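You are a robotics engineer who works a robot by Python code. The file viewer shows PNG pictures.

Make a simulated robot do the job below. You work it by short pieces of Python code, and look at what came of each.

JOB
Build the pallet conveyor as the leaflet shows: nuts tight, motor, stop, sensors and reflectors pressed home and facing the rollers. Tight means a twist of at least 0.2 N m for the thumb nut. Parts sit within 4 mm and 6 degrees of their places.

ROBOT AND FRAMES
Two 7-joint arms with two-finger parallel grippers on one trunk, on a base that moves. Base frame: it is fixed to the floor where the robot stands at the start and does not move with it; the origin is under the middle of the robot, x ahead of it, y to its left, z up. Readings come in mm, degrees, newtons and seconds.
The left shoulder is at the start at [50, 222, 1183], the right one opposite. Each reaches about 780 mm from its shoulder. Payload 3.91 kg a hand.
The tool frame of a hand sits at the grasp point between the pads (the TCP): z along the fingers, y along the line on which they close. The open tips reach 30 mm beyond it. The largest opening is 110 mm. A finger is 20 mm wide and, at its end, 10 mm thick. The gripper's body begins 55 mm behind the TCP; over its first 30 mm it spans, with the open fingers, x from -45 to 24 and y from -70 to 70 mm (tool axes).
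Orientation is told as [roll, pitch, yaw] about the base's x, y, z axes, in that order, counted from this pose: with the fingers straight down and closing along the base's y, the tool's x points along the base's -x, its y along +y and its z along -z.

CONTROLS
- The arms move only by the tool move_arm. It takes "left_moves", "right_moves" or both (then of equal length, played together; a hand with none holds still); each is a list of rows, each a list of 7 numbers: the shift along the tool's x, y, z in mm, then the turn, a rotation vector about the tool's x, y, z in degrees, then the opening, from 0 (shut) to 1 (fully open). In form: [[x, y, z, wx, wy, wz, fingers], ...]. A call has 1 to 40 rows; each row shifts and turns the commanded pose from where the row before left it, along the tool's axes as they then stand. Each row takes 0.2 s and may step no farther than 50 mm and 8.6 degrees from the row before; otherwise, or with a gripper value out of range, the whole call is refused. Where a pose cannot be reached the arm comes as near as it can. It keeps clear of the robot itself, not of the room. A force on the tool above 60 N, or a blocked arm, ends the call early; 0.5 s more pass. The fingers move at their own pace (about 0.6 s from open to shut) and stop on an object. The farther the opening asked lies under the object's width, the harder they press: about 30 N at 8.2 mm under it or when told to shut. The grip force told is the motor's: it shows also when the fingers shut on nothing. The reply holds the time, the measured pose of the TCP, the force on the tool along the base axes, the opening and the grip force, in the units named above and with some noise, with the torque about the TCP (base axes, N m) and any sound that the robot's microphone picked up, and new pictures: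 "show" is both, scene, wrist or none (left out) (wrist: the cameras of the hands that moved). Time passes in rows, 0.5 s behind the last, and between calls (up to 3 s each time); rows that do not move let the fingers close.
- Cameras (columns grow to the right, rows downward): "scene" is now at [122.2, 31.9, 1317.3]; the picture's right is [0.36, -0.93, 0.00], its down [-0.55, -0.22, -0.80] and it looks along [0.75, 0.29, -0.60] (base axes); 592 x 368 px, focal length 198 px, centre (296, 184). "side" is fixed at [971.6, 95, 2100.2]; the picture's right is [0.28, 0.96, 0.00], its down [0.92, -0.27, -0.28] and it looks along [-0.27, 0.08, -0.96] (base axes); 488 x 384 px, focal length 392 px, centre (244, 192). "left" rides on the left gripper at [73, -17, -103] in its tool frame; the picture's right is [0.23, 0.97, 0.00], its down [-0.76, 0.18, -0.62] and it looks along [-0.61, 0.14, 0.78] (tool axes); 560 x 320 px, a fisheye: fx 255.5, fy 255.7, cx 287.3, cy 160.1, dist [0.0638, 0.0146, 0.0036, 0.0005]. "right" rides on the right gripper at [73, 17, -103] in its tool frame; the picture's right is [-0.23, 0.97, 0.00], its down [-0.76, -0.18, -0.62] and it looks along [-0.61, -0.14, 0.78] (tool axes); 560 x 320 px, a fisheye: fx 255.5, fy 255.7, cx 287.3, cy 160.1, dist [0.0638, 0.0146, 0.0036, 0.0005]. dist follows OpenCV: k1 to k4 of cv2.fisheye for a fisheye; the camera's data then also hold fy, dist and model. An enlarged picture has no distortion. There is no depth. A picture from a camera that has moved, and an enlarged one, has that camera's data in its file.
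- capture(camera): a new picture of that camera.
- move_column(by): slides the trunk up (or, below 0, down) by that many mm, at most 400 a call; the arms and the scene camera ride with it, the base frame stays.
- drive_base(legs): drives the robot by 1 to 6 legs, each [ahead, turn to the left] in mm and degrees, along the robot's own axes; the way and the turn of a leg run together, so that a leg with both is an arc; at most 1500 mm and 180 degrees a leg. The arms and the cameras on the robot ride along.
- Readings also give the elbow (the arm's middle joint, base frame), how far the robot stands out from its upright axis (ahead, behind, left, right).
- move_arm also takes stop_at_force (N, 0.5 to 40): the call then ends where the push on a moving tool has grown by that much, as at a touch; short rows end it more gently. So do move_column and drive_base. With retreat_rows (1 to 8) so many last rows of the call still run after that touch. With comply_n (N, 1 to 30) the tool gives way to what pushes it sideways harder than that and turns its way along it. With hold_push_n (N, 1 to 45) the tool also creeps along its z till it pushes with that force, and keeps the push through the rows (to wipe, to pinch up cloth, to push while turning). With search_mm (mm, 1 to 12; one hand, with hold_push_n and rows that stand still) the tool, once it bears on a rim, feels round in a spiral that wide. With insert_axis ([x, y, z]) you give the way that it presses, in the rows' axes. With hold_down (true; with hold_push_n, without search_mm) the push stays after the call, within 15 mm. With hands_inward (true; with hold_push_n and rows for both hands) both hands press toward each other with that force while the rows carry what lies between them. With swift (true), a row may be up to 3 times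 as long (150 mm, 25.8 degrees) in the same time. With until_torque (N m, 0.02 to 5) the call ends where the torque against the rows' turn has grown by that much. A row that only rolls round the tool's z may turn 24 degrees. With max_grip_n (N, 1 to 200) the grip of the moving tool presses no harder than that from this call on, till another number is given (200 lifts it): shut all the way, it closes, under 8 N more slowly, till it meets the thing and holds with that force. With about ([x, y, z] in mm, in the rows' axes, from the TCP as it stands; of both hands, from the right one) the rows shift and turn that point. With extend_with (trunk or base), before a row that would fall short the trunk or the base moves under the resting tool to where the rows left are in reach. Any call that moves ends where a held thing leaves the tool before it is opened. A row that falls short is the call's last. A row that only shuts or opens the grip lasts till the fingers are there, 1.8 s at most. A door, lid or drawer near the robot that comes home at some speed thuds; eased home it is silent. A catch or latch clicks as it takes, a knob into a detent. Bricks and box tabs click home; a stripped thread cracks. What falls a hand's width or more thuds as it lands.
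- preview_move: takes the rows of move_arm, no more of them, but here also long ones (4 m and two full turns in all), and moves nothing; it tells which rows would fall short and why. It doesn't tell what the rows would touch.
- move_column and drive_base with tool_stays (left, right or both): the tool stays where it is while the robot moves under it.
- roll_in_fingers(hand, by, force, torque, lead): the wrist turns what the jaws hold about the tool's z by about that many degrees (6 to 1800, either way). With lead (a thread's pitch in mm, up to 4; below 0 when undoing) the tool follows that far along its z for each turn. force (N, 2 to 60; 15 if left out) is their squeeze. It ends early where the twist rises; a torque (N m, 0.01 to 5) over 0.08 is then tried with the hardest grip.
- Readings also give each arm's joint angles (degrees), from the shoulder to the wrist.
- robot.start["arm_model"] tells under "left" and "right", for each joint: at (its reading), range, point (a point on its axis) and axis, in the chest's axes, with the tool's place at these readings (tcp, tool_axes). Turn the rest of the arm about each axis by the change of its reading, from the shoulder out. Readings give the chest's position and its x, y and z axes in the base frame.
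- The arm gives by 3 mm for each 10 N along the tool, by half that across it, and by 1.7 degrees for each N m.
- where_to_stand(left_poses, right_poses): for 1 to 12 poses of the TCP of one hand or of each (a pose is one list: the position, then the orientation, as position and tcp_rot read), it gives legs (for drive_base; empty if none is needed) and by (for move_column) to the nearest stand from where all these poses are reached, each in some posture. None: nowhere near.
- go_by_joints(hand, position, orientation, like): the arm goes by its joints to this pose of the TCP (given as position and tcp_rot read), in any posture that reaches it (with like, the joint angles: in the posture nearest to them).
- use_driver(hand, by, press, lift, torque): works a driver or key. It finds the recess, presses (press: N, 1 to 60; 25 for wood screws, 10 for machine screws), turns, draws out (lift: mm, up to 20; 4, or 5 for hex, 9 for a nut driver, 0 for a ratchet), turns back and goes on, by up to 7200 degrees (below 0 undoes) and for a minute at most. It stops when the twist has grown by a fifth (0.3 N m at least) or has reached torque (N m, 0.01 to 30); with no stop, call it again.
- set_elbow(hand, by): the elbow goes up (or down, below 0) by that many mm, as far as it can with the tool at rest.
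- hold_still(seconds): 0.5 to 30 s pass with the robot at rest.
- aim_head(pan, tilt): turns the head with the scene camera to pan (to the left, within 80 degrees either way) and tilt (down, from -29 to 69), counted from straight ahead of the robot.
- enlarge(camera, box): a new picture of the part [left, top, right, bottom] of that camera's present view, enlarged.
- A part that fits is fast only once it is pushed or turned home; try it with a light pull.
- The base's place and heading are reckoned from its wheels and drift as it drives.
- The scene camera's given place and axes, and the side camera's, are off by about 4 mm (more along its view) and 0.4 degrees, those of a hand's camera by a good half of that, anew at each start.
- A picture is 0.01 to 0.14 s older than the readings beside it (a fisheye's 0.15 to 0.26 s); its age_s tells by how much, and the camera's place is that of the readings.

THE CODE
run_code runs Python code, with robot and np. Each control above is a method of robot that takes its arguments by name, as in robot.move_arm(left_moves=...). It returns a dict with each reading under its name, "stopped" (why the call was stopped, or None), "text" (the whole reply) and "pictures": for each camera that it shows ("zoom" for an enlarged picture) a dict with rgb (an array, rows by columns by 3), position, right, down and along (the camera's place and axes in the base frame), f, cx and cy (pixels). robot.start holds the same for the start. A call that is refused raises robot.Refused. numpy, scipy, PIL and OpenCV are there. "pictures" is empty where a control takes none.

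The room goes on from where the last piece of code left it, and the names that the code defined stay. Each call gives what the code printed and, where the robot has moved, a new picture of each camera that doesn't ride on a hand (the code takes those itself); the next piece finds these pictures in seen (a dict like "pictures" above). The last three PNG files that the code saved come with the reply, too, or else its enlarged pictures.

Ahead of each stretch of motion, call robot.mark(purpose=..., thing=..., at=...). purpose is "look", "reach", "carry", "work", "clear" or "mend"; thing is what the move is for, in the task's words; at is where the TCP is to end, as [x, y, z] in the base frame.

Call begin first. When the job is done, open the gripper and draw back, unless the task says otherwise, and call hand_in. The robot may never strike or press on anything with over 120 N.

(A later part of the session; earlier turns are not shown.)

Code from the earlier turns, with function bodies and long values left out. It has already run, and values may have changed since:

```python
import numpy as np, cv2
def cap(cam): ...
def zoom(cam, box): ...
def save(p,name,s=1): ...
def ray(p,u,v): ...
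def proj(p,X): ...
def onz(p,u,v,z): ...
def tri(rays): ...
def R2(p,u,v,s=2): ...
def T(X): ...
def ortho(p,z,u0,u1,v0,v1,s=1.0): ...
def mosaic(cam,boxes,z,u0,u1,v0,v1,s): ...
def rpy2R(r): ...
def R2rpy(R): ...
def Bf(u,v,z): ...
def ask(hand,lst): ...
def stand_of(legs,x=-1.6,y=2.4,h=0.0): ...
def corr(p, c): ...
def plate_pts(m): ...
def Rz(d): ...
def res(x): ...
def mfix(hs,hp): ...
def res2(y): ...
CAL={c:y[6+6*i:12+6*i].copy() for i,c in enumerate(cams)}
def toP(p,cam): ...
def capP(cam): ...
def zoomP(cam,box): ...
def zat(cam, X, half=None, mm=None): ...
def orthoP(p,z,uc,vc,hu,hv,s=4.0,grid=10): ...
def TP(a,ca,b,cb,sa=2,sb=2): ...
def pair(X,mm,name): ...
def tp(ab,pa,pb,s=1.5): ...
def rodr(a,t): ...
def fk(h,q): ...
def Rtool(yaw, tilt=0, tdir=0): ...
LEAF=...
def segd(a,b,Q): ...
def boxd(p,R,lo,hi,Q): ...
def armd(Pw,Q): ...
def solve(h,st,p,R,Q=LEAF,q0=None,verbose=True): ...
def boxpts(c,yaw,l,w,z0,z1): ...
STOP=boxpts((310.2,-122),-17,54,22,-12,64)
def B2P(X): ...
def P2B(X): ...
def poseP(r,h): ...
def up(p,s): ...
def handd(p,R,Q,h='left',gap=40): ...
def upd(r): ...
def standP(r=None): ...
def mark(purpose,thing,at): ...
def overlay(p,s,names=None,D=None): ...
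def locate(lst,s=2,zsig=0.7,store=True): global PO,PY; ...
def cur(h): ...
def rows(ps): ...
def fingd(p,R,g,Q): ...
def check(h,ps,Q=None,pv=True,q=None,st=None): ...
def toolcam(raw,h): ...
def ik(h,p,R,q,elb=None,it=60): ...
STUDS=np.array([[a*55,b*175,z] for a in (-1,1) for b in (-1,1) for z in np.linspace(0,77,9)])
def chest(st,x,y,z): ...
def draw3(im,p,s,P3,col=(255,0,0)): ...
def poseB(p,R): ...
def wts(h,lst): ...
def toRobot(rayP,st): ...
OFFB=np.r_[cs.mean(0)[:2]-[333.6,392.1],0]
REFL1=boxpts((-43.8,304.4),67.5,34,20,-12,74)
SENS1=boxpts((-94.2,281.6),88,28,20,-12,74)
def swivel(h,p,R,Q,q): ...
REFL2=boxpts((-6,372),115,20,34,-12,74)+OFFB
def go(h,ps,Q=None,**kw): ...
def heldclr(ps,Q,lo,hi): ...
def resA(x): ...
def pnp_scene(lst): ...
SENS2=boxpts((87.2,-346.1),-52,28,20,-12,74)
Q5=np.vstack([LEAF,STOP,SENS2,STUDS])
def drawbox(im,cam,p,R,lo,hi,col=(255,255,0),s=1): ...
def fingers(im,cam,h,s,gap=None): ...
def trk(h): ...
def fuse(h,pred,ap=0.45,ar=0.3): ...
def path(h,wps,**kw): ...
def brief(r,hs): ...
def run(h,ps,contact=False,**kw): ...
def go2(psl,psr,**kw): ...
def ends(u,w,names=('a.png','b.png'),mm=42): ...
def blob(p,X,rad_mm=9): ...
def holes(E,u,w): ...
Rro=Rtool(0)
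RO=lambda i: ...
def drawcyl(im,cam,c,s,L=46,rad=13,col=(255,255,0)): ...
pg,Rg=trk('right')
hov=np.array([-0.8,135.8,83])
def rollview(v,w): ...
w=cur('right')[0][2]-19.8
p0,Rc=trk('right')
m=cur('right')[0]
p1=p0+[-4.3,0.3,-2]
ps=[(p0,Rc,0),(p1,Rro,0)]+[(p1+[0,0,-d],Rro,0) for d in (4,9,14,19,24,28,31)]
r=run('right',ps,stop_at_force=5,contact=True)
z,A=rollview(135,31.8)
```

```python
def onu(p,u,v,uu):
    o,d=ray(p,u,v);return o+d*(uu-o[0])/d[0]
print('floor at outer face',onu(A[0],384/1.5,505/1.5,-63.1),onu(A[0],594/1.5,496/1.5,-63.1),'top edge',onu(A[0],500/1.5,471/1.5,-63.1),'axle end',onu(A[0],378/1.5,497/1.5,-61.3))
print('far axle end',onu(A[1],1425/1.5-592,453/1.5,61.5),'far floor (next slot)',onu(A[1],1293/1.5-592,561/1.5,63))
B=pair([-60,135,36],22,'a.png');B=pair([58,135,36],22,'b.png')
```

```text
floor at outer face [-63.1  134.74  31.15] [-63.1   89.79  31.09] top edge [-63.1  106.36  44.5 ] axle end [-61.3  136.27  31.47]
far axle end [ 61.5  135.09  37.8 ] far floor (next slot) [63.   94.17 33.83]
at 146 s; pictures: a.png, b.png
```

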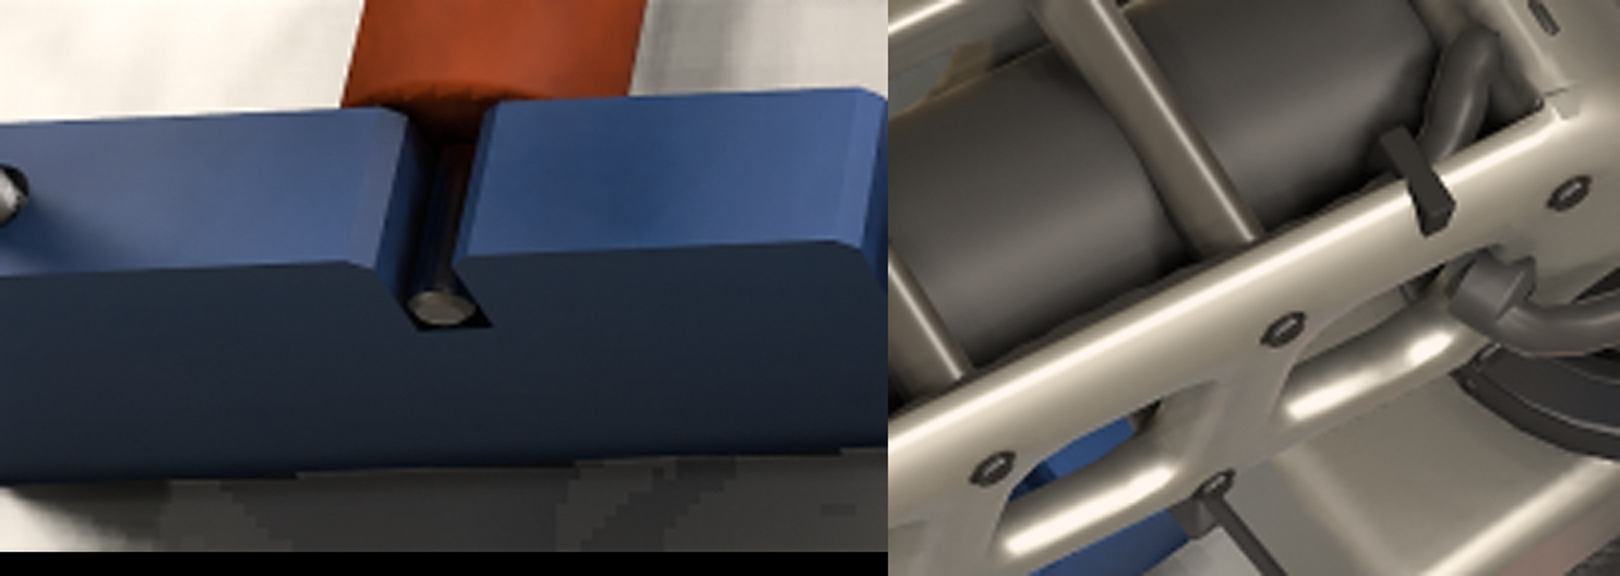

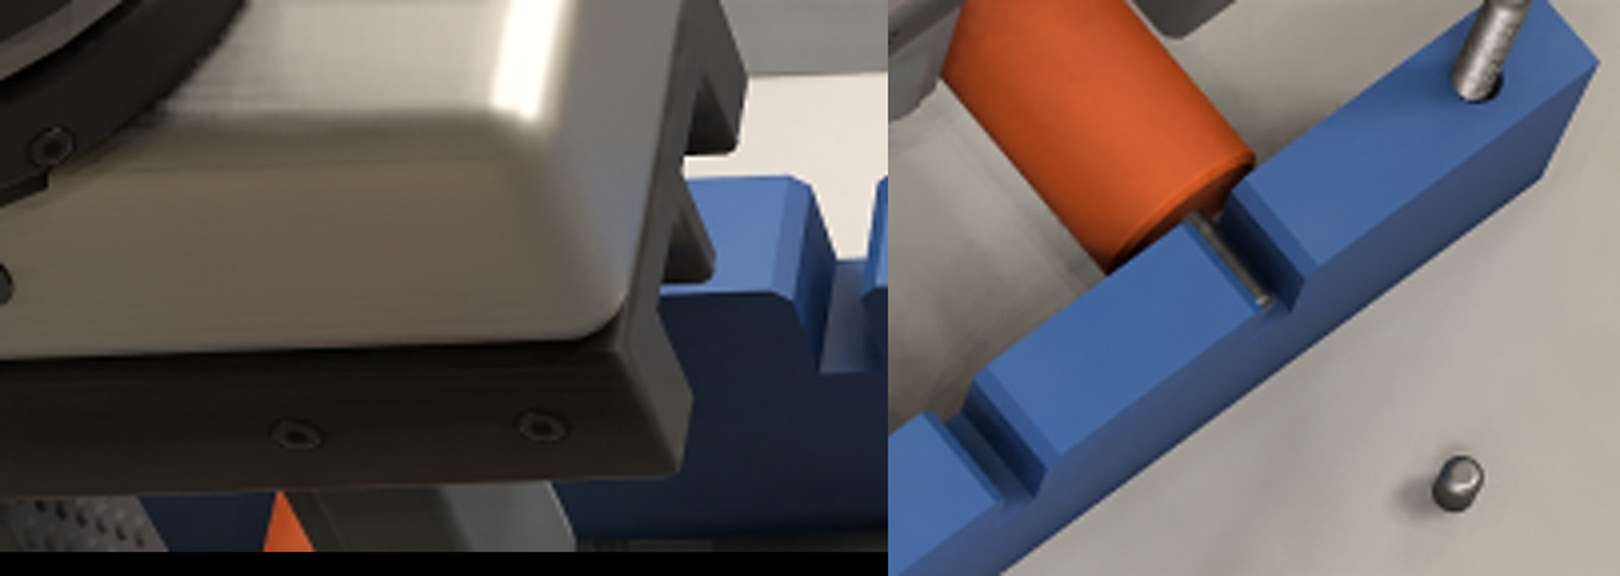

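```python
def fetch_roller(i,v):
    p0,Rc=trk('right');pg=RO(i)+[-0.3,0.8,19.8]
    ps=[(p0,Rc,0),(p0,Rc,34)]+path('right',[(p0+[0,0,62],Rro,34),(pg+[0,0,88],Rro,34),(pg,Rro,34)],blend=[28,36],gap0=34,ease=(1,4))[1:]
    mark('reach','white roller',pg)
    r=go('right',ps+[(pg,Rro,0)])
    assert 23<r['right_finger_gap']<28
    up_=(cur('right')[0]+trk('right')[0])/2
    pg,Rg=trk('right');tgt=np.array([up_[0]+45.0,v+0.8,up_[2]+27.3]);hov=tgt+[0,0,27]
    ps=path('right',[(pg+[0,0,92],Rro,0),(hov+[0,-10,34],Rro,0),(hov,Rro,0)],blend=[40,22],ease=(2,3))
    print('stud clr',min(heldclr(ps,STUDS,(-63,-3,17),(63,3,23))))
    mark('carry','white roller',tgt)
    r=go('right',ps);return tgt
def lower_roller(tgt,extra=(0,0)):
    p0,Rc=trk('right');m=cur('right')[0];d=np.r_[tgt[:2]-m[:2]+extra,0];print('corr',d)
    p1=p0+d+[0,0,-2];D=m[2]-2-tgt[2]+2.5
    ps=[(p0,Rc,0),(p1,Rro,0)]+[(p1+[0,0,-x],Rro,0) for x in np.linspace(0,D,7)[1:]]
    mark('work','white roller',tgt)
    r=run('right',ps,stop_at_force=4,contact=True)
    return cur('right')[0][2]-tgt[2]
tgt=fetch_roller(6,90)
z,A=rollview(90,cur('right')[0][2]-21)
```

```text
right at [ -45.5 -594.    26.8]  err [-0.9  0.1 -0.7] [0.4  0.4  0.22] F [-1.   6.2 -0.6] T [ 0.09  0.   -0.07] gap 24.9 grip 30.6 q [ 69.  91. -93.  84.  94. -67.  -6.]
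t 151.8 trunk 338.0
stud clr 17
right at [ 0.1 91.1 81. ]  err [ 0.4  0.3 -0.3] [-0.1   0.1  -0.18] F [-0.1  0.1 -1.7] T [-0.02 -0.01  0.01] gap 24.9 grip 29.6 q [ 77.  -5. -88.  77.  76. -91.  85.]
t 156.2 trunk 338.0
at 156 s; pictures: scene, side, a.png, b.png
```

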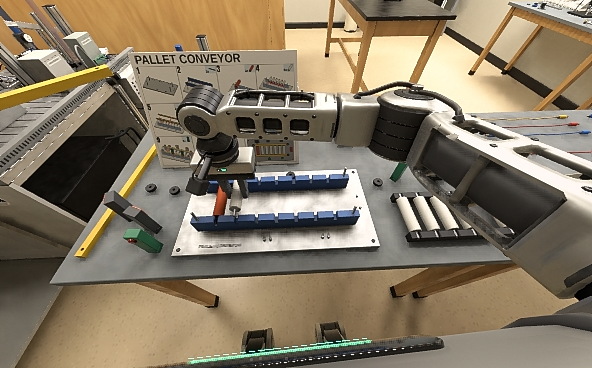

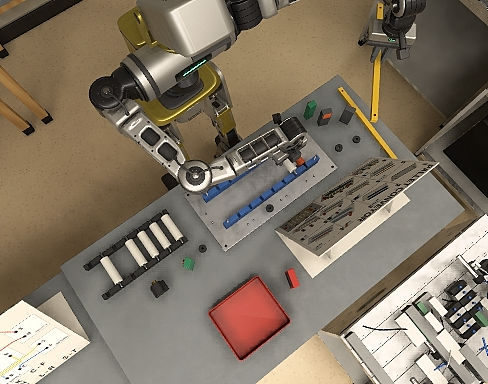

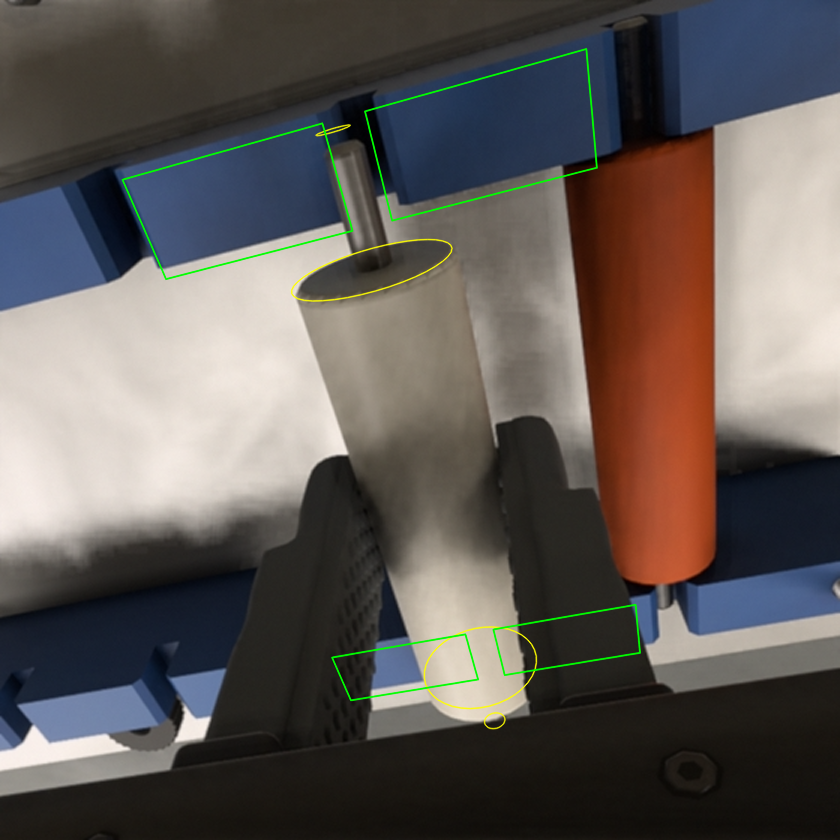

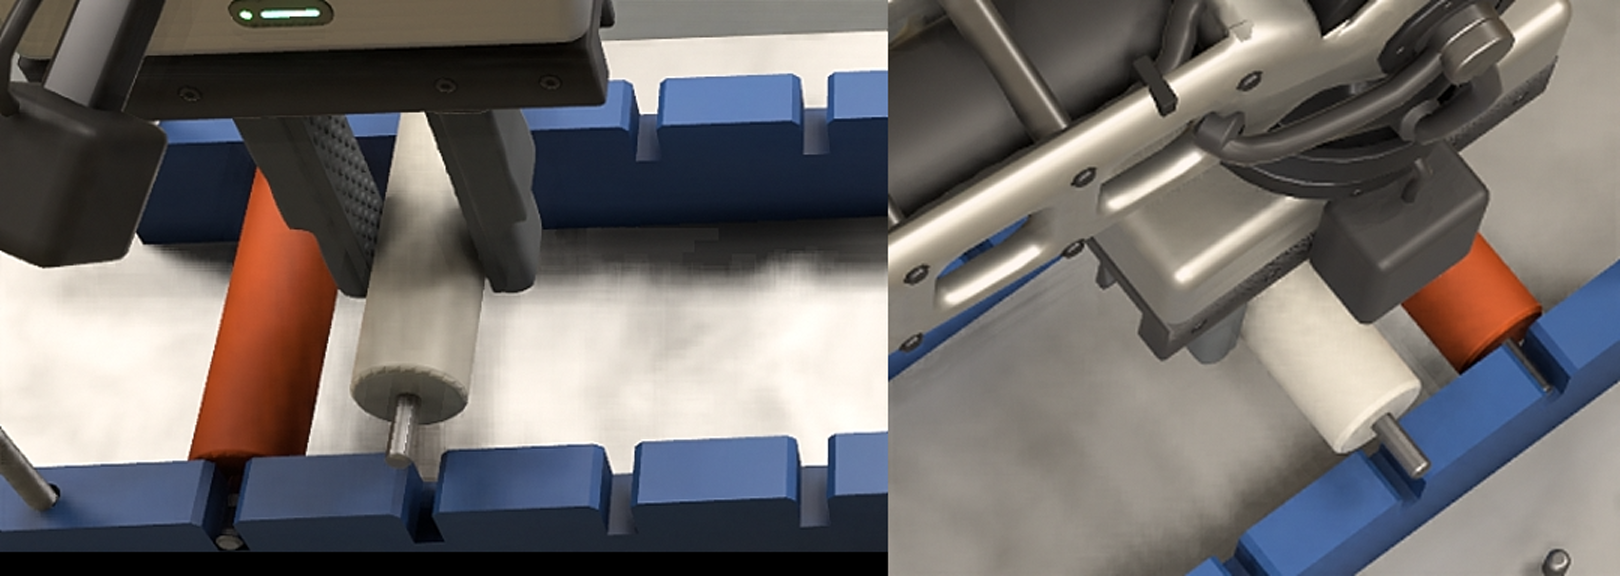

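```python
w=cur('right')[0][2]-20.5
n=onz(A[0],400/1.5,460/1.5,w);f=onz(A[1],1420/1.5-592,469/1.5,w);print(n,f,(n+f)/2,cur('right')[0],tgt)
print('hand cam',onz(z,345/1.5,148/1.5,w),'rail inner edge',onz(z,500/1.5,182/1.5,45),'slot',onz(z,372/1.5,92/1.5,45),onz(z,318/1.5,103/1.5,45))
c=(n+f)/2;m=cur('right')[0]
tgt[:2]=m[:2]+[0,89.6]-c[:2];print(tgt)
print('dz',lower_roller(tgt))
save(zat('scene',[-40,90,35],mm=60),'a.png',1.3)
```

```text
[-57.6   89.85  60.45] [63.17 89.88 60.45] [ 2.78 89.86 60.45] [ 0.11 91.13 80.95] [-0.27 90.8  54.26]
hand cam [-60.6   91.05  60.45] rail inner edge [-48.56 112.3   45.  ] slot [-65.17  95.26  45.  ] [-65.72  86.7   45.  ]
[-2.68 90.87 54.26]
corr [-2.78 -0.26  0.  ]
right at [-2.4 90.6 51.8]  err [ 0.5 -0.1 -0.2] [0.1  0.2  0.12] F [-0.   0.4  0.4] T [0.01 0.05 0.04] gap 24.9 grip 30.6 q [ 75.  -5. -90.  77.  76. -87.  85.]
t 158.4 trunk 335.0 stopped in row 7 (right hand): the force on the tool changed by as much as was asked; the commanded pose now lies on the row's line, as far along as the tool got
dz -2.5060167470306354
at 158 s; pictures: scene, side, a.png
```

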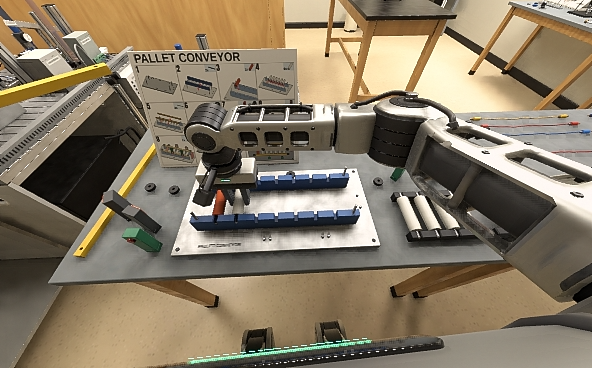

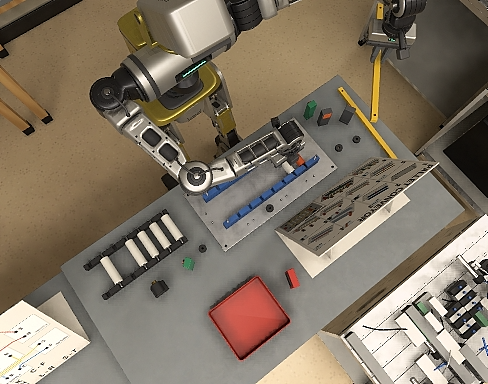

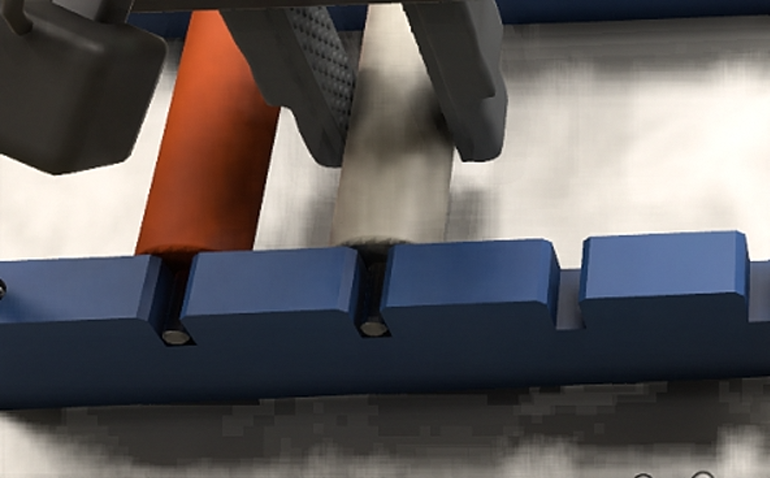

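```python
def fetch_roller(i,v,dv=1.6):
    p0,Rc=trk('right');pg=RO(i)+[-0.3,dv,19.8]
    ps=[(p0,Rc,0),(p0,Rc,34)]+path('right',[(p0+[0,0,62],Rro,34),(pg+[0,0,88],Rro,34),(pg,Rro,34)],blend=[28,36],gap0=34,ease=(1,4))[1:]
    mark('reach','white roller',pg)
    r=go('right',ps+[(pg,Rro,0)])
    assert 23<r['right_finger_gap']<28
    up_=(cur('right')[0]+trk('right')[0])/2
    pg,Rg=trk('right');tgt=np.array([up_[0]+43.3,v+0.7,up_[2]+25.6]);hov=tgt+[0,0,27]
    ps=path('right',[(pg+[0,0,92],Rro,0),(hov+[0,-10,36],Rro,0),(hov,Rro,0)],blend=[40,22],ease=(2,3))
    c=min(heldclr(ps,STUDS,(-63,-3,17),(63,3,23)));print('stud clr',c);assert c>9
    mark('carry','white roller',tgt)
    r=go('right',ps);return tgt
for i,v in ((5,45),(3,0)):
    tgt=fetch_roller(i,v)
    dz=lower_roller(tgt);print('dz',dz)
    if dz>3.5: break
save(zat('scene',[-30,50,35],mm=80),'a.png',1.6)
```

```text
right at [ -46.8 -548.    27.7]  err [-2.2  0.3  0.2] [-0.2  -0.1  -0.08] F [ 0.6 -1.9  0. ] T [-0.06 -0.01  0.01] gap 24.6 grip 30.1 q [ 61.  93. -85.  95.  89. -66.   6.]
t 163.8 trunk 335.0
stud clr 17
right at [-2.  46.4 80.2]  err [ 0.9  0.7 -0.1] [-0.   -0.1  -0.28] F [-0.7 -0.6 -0.3] T [-0.02 -0.01 -0.01] gap 24.6 grip 29.8 q [ 74.   4. -84.  88.  74. -95.  86.]
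t 167.8 trunk 333.0
corr [-0.93 -0.74  0.  ]
right at [-3.7 44.7 55.1]  err [-0.3 -0.6  4.3] [ 0.5  -0.1   0.02] F [0.9 2.7 0.8] T [ 0.06 -0.03  0.  ] gap 24.6 grip 30.0 q [ 71.   4. -85.  88.  71. -92.  85.]
t 169.9 trunk 333.0 stopped in row 7 (right hand): the force on the tool changed by as much as was asked; the commanded pose now lies on the row's line, as far along as the tool got
dz 1.8414832529694536
right at [ -45.  -456.5   30. ]  err [-0.4  1.8  2.5] [-0.1   0.   -0.08] F [-0.9 -2.1 -0.2] T [-0.07  0.01  0.02] gap 24.6 grip 29.8 q [ 56.  90. -78. 110.  82. -69.  24.]
t 174.7 trunk 334.0
stud clr 19
right at [-1.3  1.1 81.5]  err [ 0.3  0.4 -0.4] [ 0.    0.   -0.08] F [-0.9  0.5 -1. ] T [ 0.01 -0.01 -0.02] gap 24.6 grip 30.2 q [ 72.  12. -82.  96.  73. -96.  85.]
t 178.0 trunk 333.0
corr [-0.33 -0.38  0.  ]
right at [-1.4  0.9 59.7]  err [0.3 0.4 7. ] [0.1  0.1  0.12] F [-0.3  3.4 -1.6] T [ 0.09 -0.02  0.04] gap 24.6 grip 30.3 q [ 71.  12. -84.  96.  71. -94.  84.]
t 179.9 trunk 333.0 stopped in row 7 (right hand): the force on the tool changed by as much as was asked; the commanded pose now lies on the row's line, as far along as the tool got
dz 4.773983252969309
at 180 s; pictures: scene, side, a.png
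```

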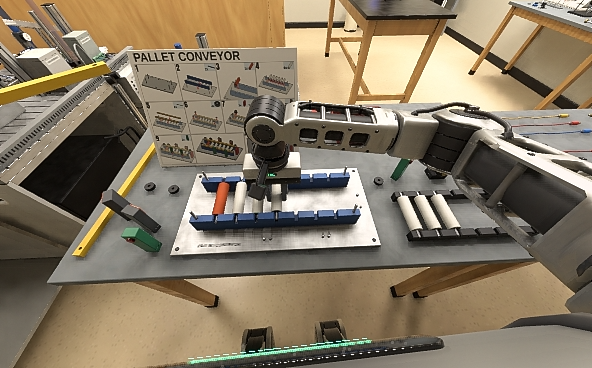

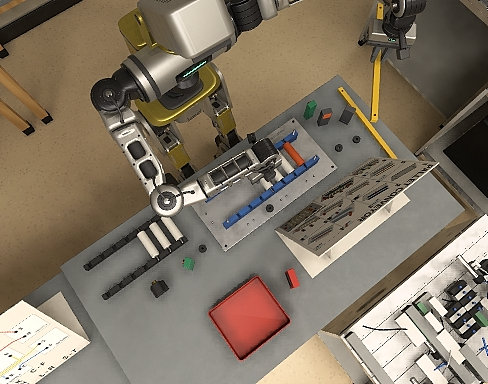

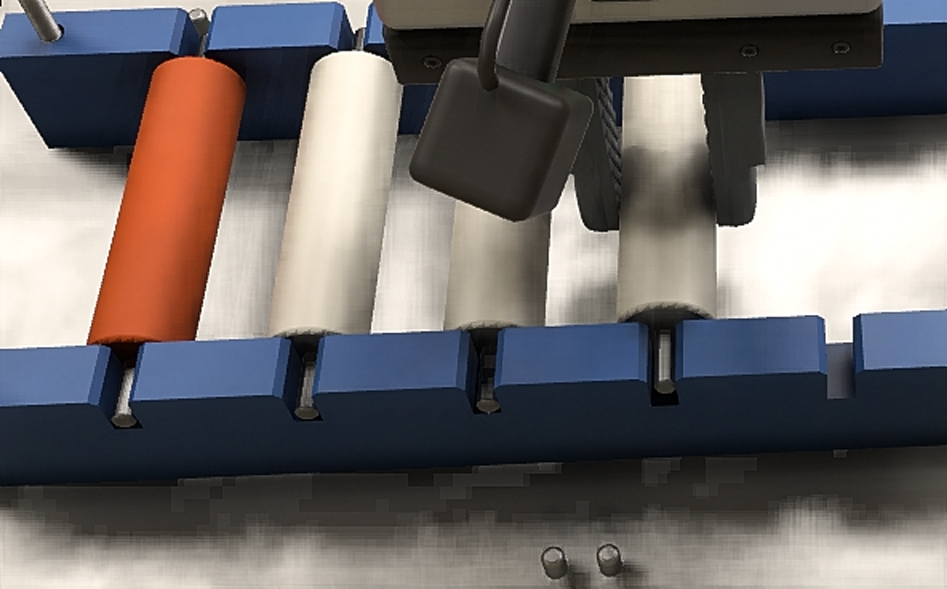

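```python
p0,Rc=trk('right')
ps=[(p0,Rc,0)]+[(p0+[0,1.0,-d],Rro,0) for d in (2,4,6)]
r=run('right',ps,stop_at_force=5,contact=True)
dz=cur('right')[0][2]-tgt[2];print(dz)
assert dz<3
for i,v in ((2,-45),(1,-90)):
    tgt=fetch_roller(i,v,dv=1.0);tgt[1]+=0.8
    dz=lower_roller(tgt);print('dz',dz)
    if dz>3.5: break
save(zat('scene',[-30,-40,35],mm=80),'a.png',1.6)
```

```text
right at [-2.3  0.1 55.8]  err [-0.9 -1.8  2.1] [-0.1  -0.    0.12] F [-0.4 -0.4  0.9] T [0.02 0.   0.03] gap 24.6 grip 30.7 q [ 70.  12. -84.  95.  71. -93.  84.]
t 181.3 trunk 333.0 stopped in row 3 (right hand): the force on the tool changed by as much as was asked; the commanded pose now lies on the row's line, as far along as the tool got
0.8739832529693317
right at [ -44.6 -413.2   29.3]  err [0.  0.7 1.8] [-0.1  -0.    0.12] F [ 0.4 -0.1  0.3] T [-0.02 -0.04 -0.01] gap 24.6 grip 30.0 q [ 54.  86. -76. 116.  78. -72.  34.]
t 185.6 trunk 331.0
stud clr 18
right at [  2.5 -43.3  80.5]  err [ 3.8  1.  -0.9] [-0.1  -0.1   0.12] F [-0.  -0.9  0.4] T [ 0.   -0.07 -0.02] gap 24.6 grip 29.9 q [ 68.  19. -78. 102.  70. -98.  81.]
t 188.6 trunk 340.0
corr [-3.76 -0.16  0.  ]
right at [ -2.9 -44.4  56.9]  err [ 0.4 -0.4  4.5] [-0.1  -0.    0.12] F [0.2 0.  0.8] T [ 0.06 -0.04  0.  ] gap 24.6 grip 29.9 q [ 66.  20. -80. 102.  68. -96.  81.]
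t 190.6 trunk 340.0 stopped in row 7 (right hand): the force on the tool changed by as much as was asked; the commanded pose now lies on the row's line, as far along as the tool got
dz 2.481483252969383
right at [ -46.  -369.    29.3]  err [-1.4 -0.1  1.8] [-0.2   0.1   0.12] F [-0.  -0.3  1.1] T [ 0.02 -0.03  0.01] gap 24.6 grip 30.0 q [ 53.  81. -76. 120.  74. -74.  43.]
t 194.6 trunk 340.0
stud clr 18
right at [ -3.  -88.7  82.4]  err [-0.7  0.6  1. ] [-0.2   0.1   0.12] F [ 0.3  0.1 -1.4] T [-0.02  0.01  0.  ] gap 24.6 grip 29.9 q [ 67.  28. -77. 109.  72. -98.  80.]
t 197.2 trunk 340.0
corr [0.65 0.22 0.  ]
right at [ -2.3 -89.7  56. ]  err [-0.3 -0.9  4.6] [-0.2  -0.    0.02] F [ 0.1 -0.1 -1.2] T [ 0.02 -0.04  0.01] gap 24.6 grip 30.6 q [ 65.  28. -79. 107.  68. -95.  78.]
t 199.3 trunk 340.0 stopped in row 7 (right hand): the force on the tool changed by as much as was asked; the commanded pose now lies on the row's line, as far along as the tool got
dz 1.5814832529694058
at 199 s; pictures: scene, side, a.png
```

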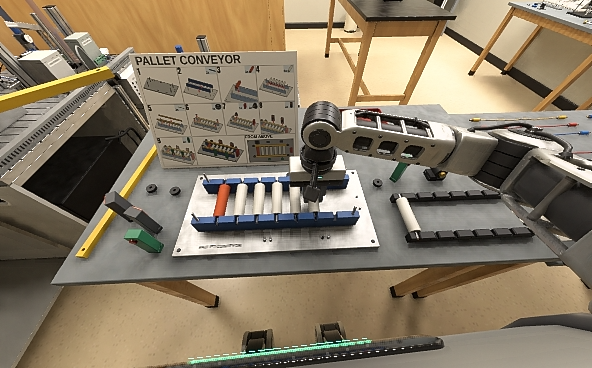

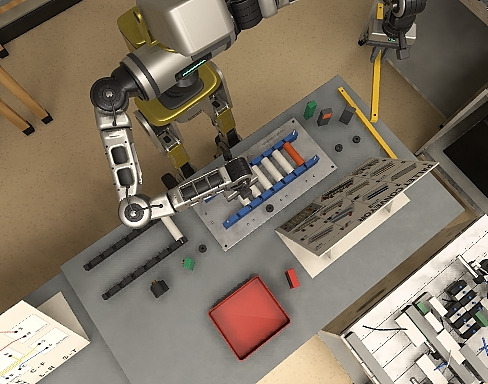

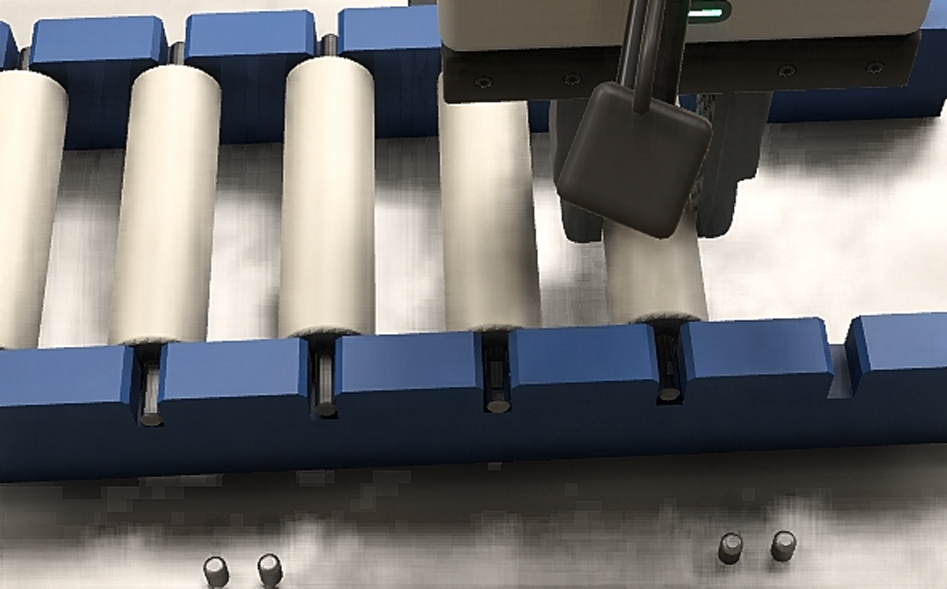

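```python
tgt=fetch_roller(0,-135,dv=1.0);tgt[1]+=0.8
dz=lower_roller(tgt);print('dz',dz)
save(zat('scene',[-30,-100,35],mm=80),'a.png',1.6)
print(CAL)
```

```text
right at [ -46.1 -323.8   25.6]  err [-1.5  0.1 -1.9] [-0.1  -0.1  -0.28] F [-0.5 -2.4  0.5] T [-0.06 -0.02  0.09] gap 24.6 grip 29.8 q [ 52.  74. -75. 122.  70. -77.  52.]
t 202.8 trunk 343.0
stud clr 15
right at [  -2.3 -134.4   77. ]  err [ 0.1 -0.1 -1.7] [-0.   -0.1  -0.28] F [-0.6 -0.1 -1.4] T [ 0.    0.01 -0.02] gap 24.6 grip 30.0 q [ 64.  37. -75. 113.  71. -97.  75.]
t 205.0 trunk 342.0
corr [-0.09  0.9   0.  ]
right at [  -2.  -131.7   62.6]  err [ 0.5  1.7 12.4] [-0.1  -0.    0.02] F [-0.4 -1.1 -0.2] T [-0.03 -0.02  0.03] gap 24.6 grip 29.5 q [ 63.  36. -76. 112.  69. -96.  74.]
t 206.7 trunk 342.0 stopped in row 6 (right hand): the force on the tool changed by as much as was asked; the commanded pose now lies on the row's line, as far along as the tool got
dz 10.863983252969383
{'scene': array([-0.44,  2.51,  6.06, -0.34,  0.16,  0.22]), 'side': array([ 2.18, -0.87, -5.14,  0.23, -0.18, -0.39]), 'left': array([-0.  ,  1.31,  0.19,  0.02,  0.09,  0.19]), 'right': array([-1.47, -0.96, -0.85, -0.18, -0.03, -0.02])}
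at 207 s; pictures: scene, side, a.png
```

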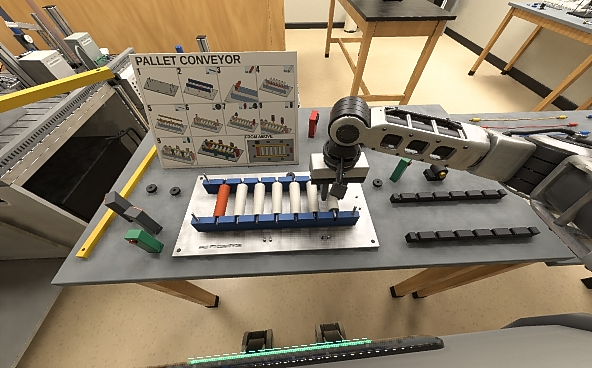

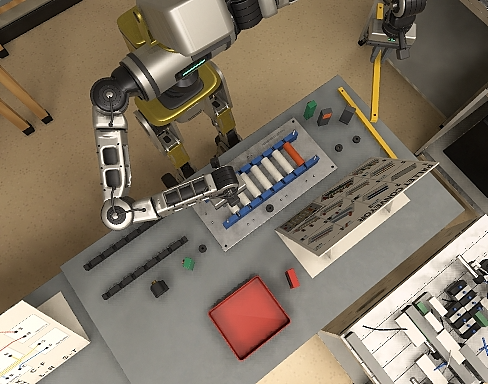

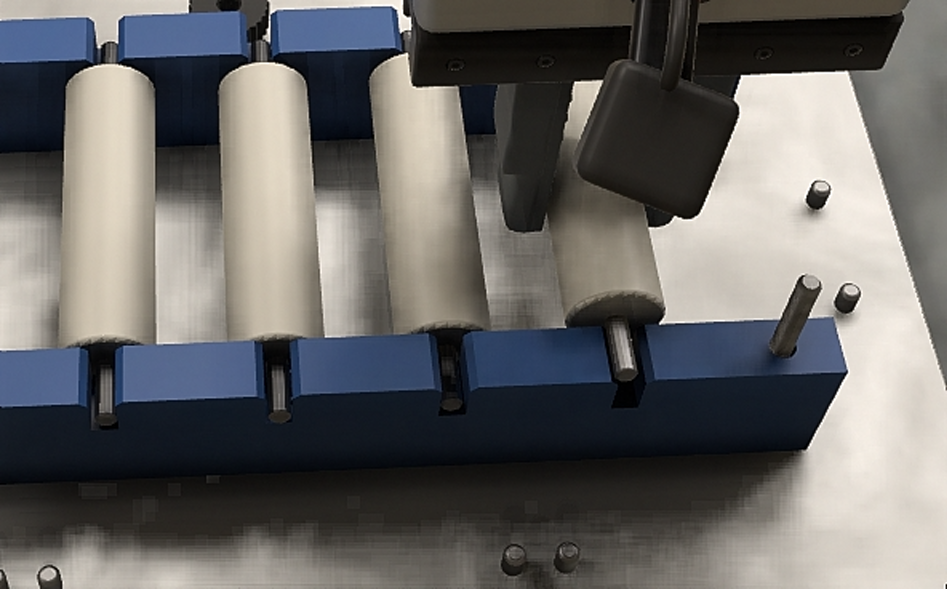

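```python
p0,Rc=trk('right')
ps=[(p0,Rc,0)]+[(p0+[0,-2.2,-d],Rro,0) for d in (0.5,4,8,11,13)]
r=run('right',ps,stop_at_force=4.5,contact=True)
print(cur('right')[0][2]-tgt[2])
save(zat('scene',[-30,-100,35],mm=80),'a.png',1.6)
```

```text
right at [  -0.7 -134.6   50.9]  err [ 1.3 -0.7  1.3] [ 0.1  -0.1   0.12] F [ 0.2  2.7 -0.1] T [ 0.05 -0.   -0.04] gap 24.6 grip 29.5 q [ 62.  37. -76. 112.  68. -94.  74.]
t 208.0 trunk 342.0
-0.8360167470306621
at 208 s; pictures: scene, side, a.png
```

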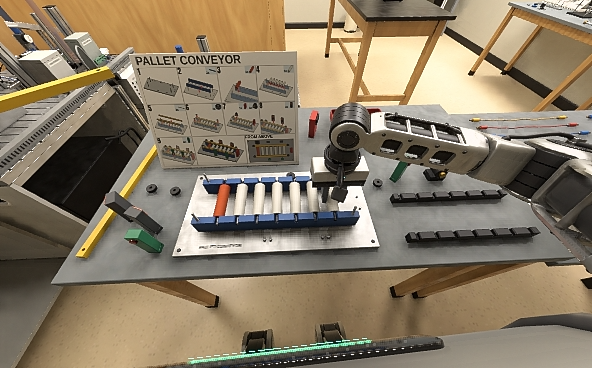

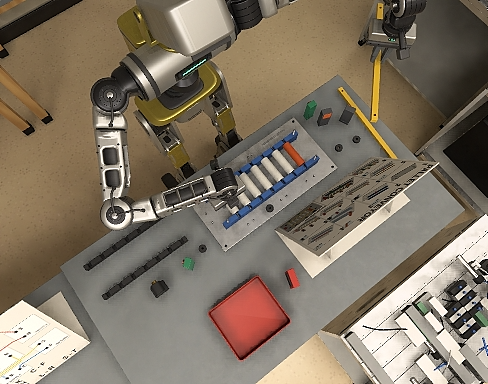

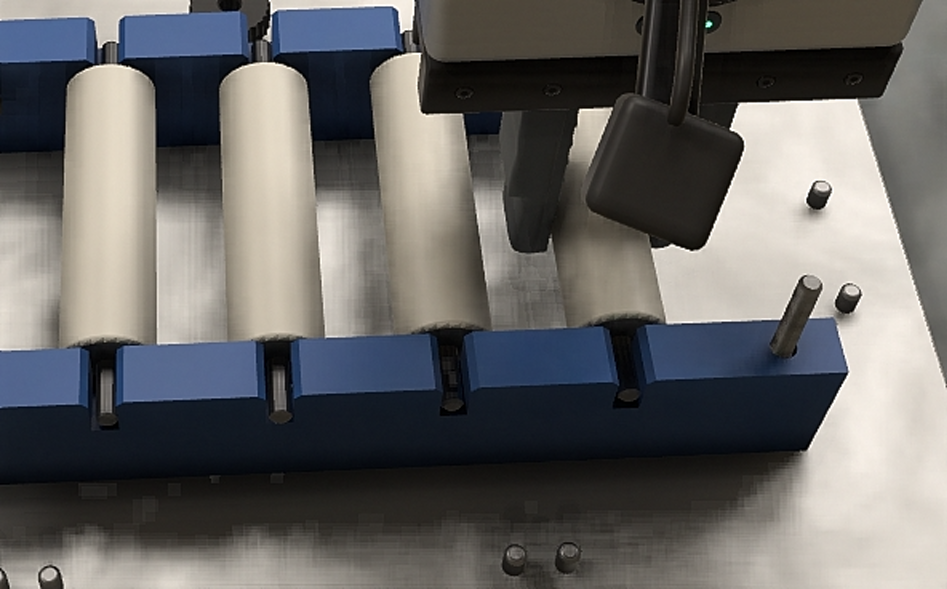

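```python
p0,Rc=trk('right');NR=np.array([66.9,-285.5,2.2])
psr=[(p0,Rc,0),(p0,Rc,34)]+path('right',[(p0+[0,0,68],Rro,34),(NR+[-15,10,115],Rtool(60),38),(NR+[0,1,78],Rtool(90),38)],blend=[28,30],gap0=34,ease=(1,3))[1:]
Rs=Rtool(90);hov=np.array([55,1,122.0])
psl=path('left',[([40,150,230],Rtool(100),0),(hov+[0,8,28],Rs,0),(hov,Rs,0)],blend=[80,18],vmax=38,ease=(3,4))
psl=[psl[0]]*3+psl
check('right',psr,Q5,pv=False);check('left',psl,Q5,pv=False)
print(heldclr(psl,np.vstack([Q5,REFL1,REFL2]),(-195,-8,20),(195,8,36)))
n=max(len(psl),len(psr));print([round(np.linalg.norm((psl[min(i,len(psl)-1)][0]-psr[min(i,len(psr)-1)][0])[:2])) for i in range(n)])
mark('carry','strip',[55,0,80])
r=go2(psl,psr)
E=ends(55,92);H=holes(E,55,101)
```

```text
right 16 rows; ik err 0.0; clr arm 116@0 hand 36@0 fing 31@11 q end [ 68.  56. -75. 102.  77. -89. -43.] elbow [-144. -482.  278.] q7 rng -43.0 75.0
left 19 rows; ik err 0.0; clr arm 199@18 hand 129@18 fing 113@12 q end [  93.   16. -100.   90.  -87.   81.  -18.] elbow [-54. 265. 356.] q7 rng -26.0 -18.0
[174, 174, 174, 174, 174, 172, 170, 168, 165, 153, 141, 128, 114, 98, 80, 61, 46, 30, 16, 9]
[545, 545, 545, 552, 561, 561, 553, 536, 519, 502, 482, 457, 429, 398, 366, 335, 309, 293, 288, 286]
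left at [ 54.4   0.9 119.2]  err [-0.6 -0.1 -2.8] [ 0.2  -0.1   0.12] F [ 0.4  0.1 -0.6] T [ 0.02 -0.01 -0.03] gap 15.3 grip 30.1 q [  94.   15. -100.   88.  -86.   81.  -20.]
right at [  66.6 -285.7   82.4]  err [-0.3 -1.2  2.2] [ 0.1  -0.   -0.08] F [-0.1  0.6  0.2] T [-0.01 -0.01 -0.02] gap 37.7 grip 0.1 q [ 68.  56. -74. 101.  78. -90. -44.]
t 212.5 trunk 342.0
 px [434.14 228.83] [1269.97  283.65]
hole [ 56.27 174.93  99.6 ] 0.1
 px [451.97 243.42] [1253.41  281.17]
hole [  56.57 -175.42   98.08] 0.19
at 213 s; pictures: scene, side, a.png, b.png
```

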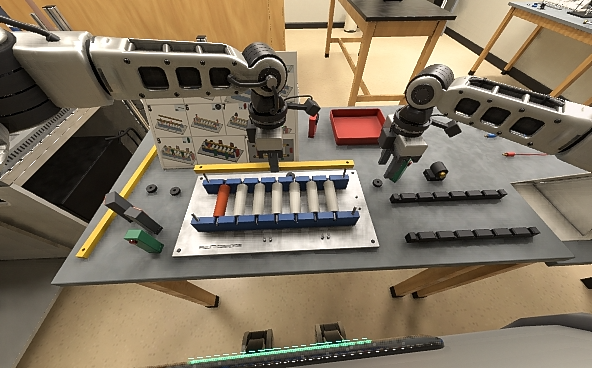

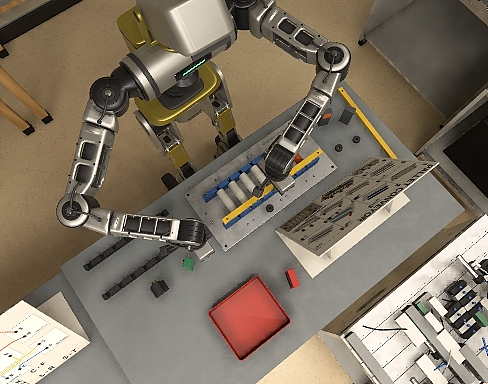

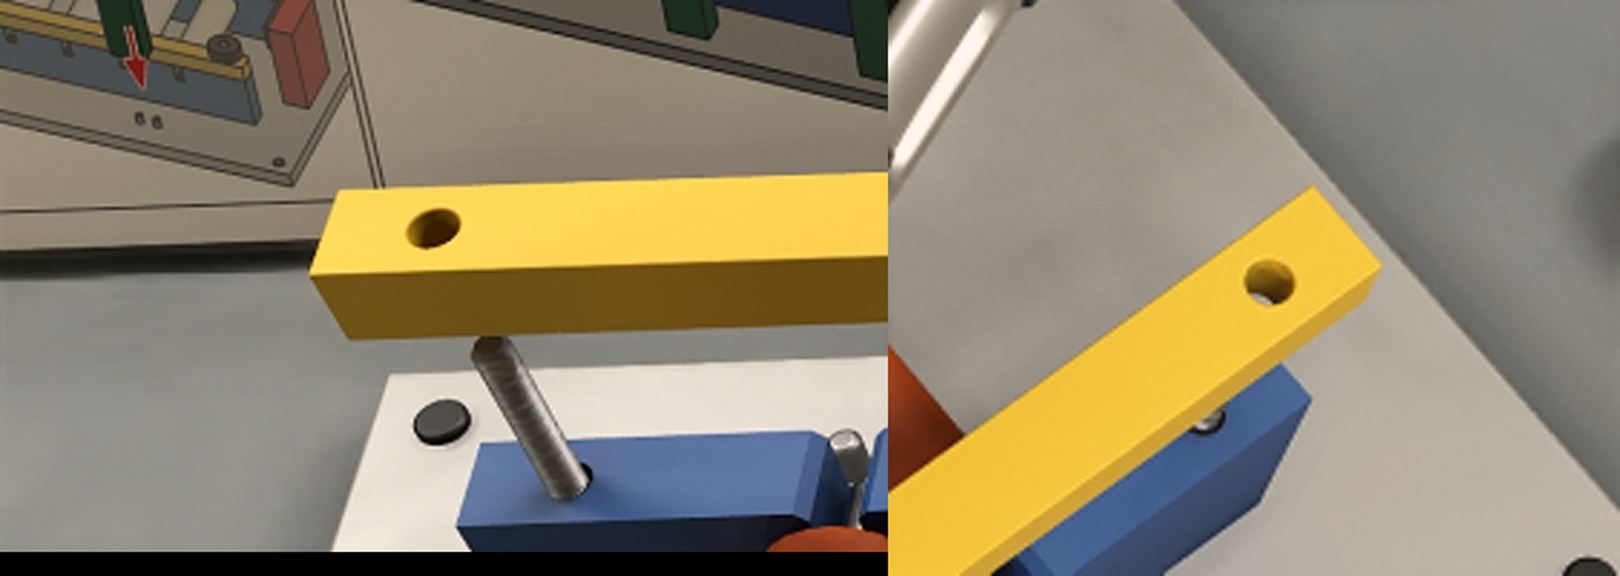

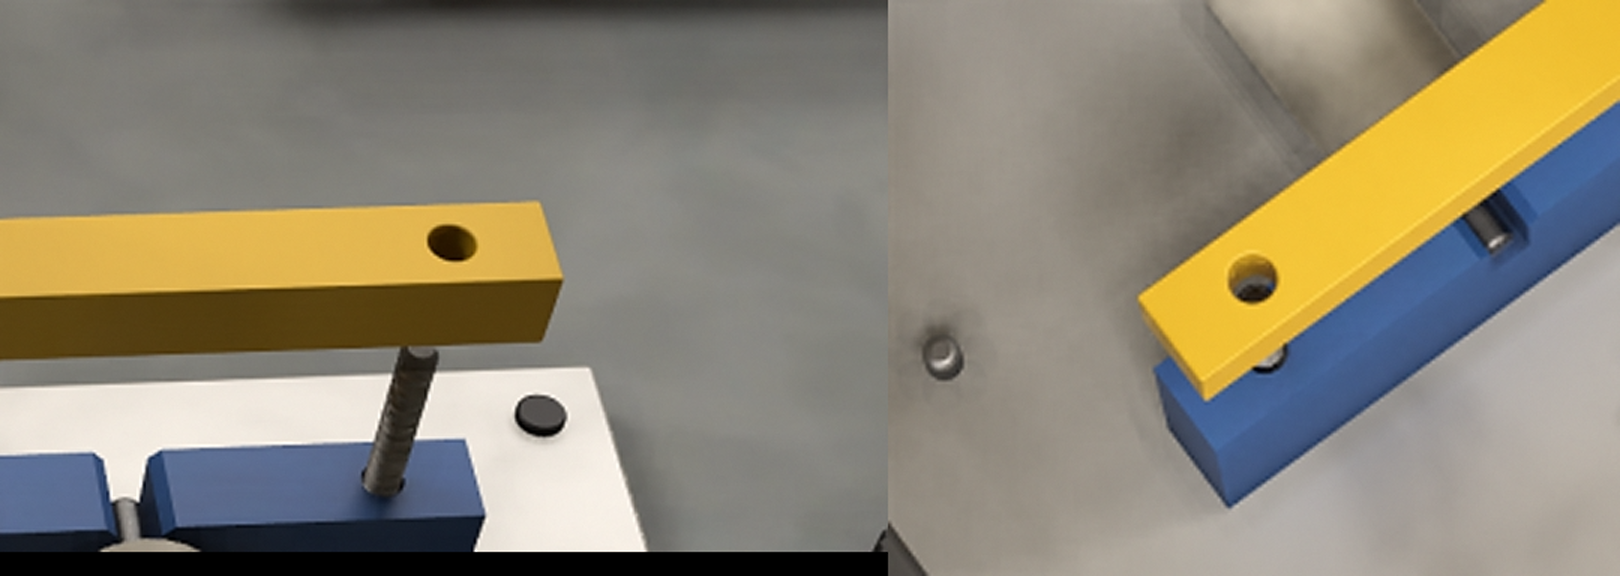

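```python
def lower_strip(d,yaw,depth):
    p0,Rc=trk('left');Rn_=Rz(yaw)@Rc
    p1=p0+[d[0],d[1],-3]
    ps=[(p0,Rc,0),(p1,Rn_,0)]+[(p1+[0,0,-x],Rn_,0) for x in (3,6,9,13,18,23,28,32,depth-3,depth-0.5)]
    mark('work','strip',p1+[0,0,-depth+3])
    return run('left',ps,stop_at_force=7,contact=True)
r=lower_strip((-1.6,0.3),-0.04,39.8)
E=ends(55,52)
```

```text
left at [51.8  1.  78.9]  err [-1.3 -0.3  0.4] [-0.06 -0.27  0.13] F [ 2.4 -0.2  2.4] T [-0.01  0.01 -0.02] gap 15.3 grip 30.4 q [  90.   15. -103.   88.  -90.   77.  -19.]
t 215.0 trunk 343.0
at 215 s; pictures: scene, side, a.png, b.png
```

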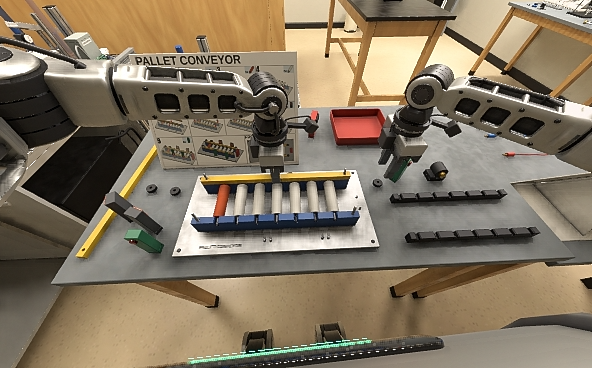

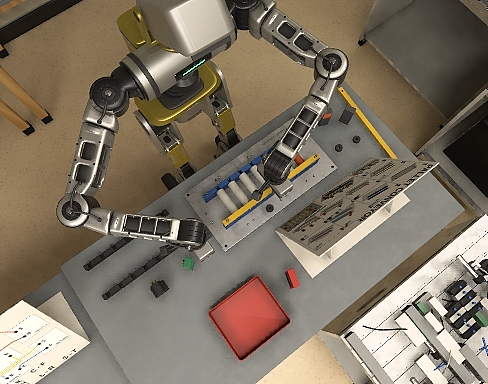

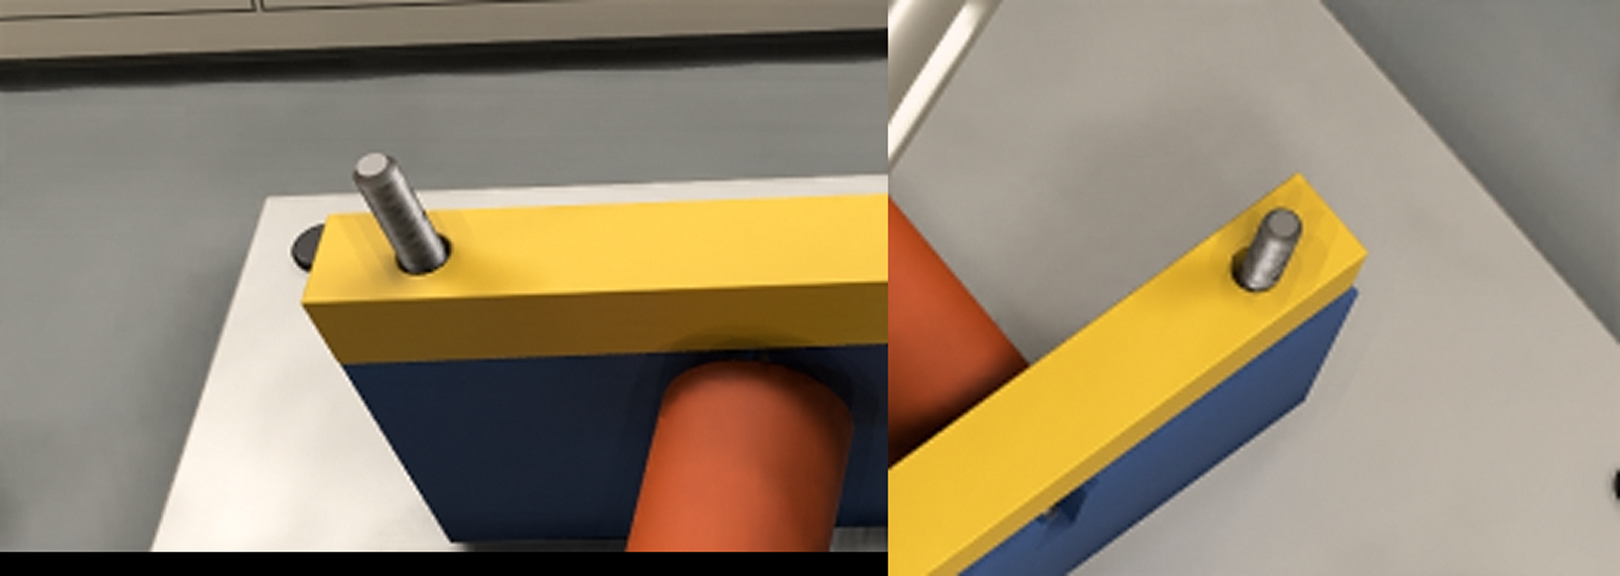

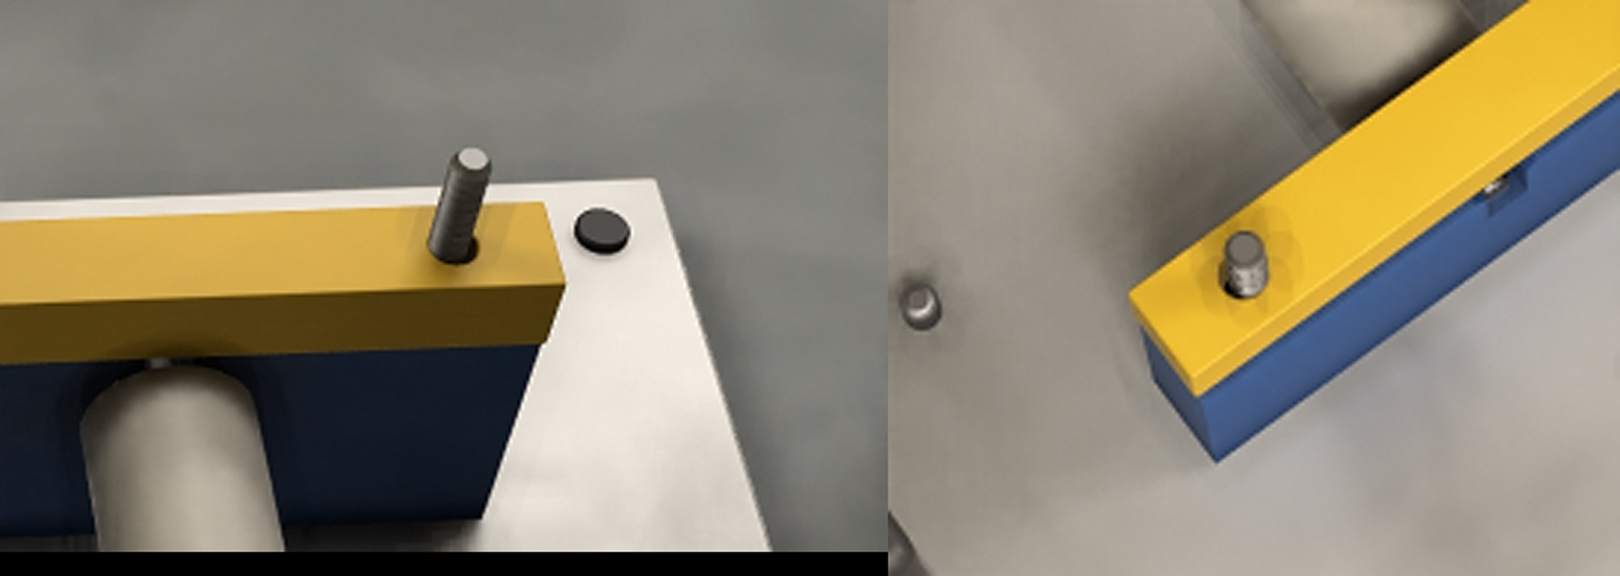

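```python
p0,Rc=trk('left');S1c=np.array([80.7,421.9,0]);Rs1=Rtool(175.0);pg=S1c+[-1,0.5,22.5]
Q6=np.vstack([LEAF,REFL1,REFL2-OFFB,SENS1,STUDS,SENS2,STOP])
ps=[(p0,Rc,0),(p0,Rc,30)]+path('left',[(p0+[0,0,60],Rc,30),(pg+[0,-30,112],Rs1,32),(pg+[0,0,45],Rs1,32)],blend=[28,36],gap0=30,ease=(1,3))[1:]
mark('reach','strip',pg)
r=go('left',ps,Q6)
p=capP('left');im=up(p,2);drawbox(im,p,S1c,Rz(175),(-190,-8,2),(190,8,2),s=2);fingers(im,p,'left',2);save(im,'a.png');LP=p
```

```text
left 16 rows; ik err 0.0; clr arm 152@15 hand 58@15 fing 29@7 q end [  90.   62. -107.   75.  -86.   74.    5.] elbow [-196.  451.  337.] q7 rng -18.0 10.0
left at [ 81.  424.   66.8]  err [ 1.3  1.6 -0.7] [-0.19  0.12  0.32] F [-1.3  0.  -0.4] T [0.02 0.02 0.02] gap 32.3 grip 0.1 q [  89.   60. -106.   72.  -85.   74.    4.]
t 219.3 trunk 340.0
at 219 s; pictures: scene, side, a.png
```

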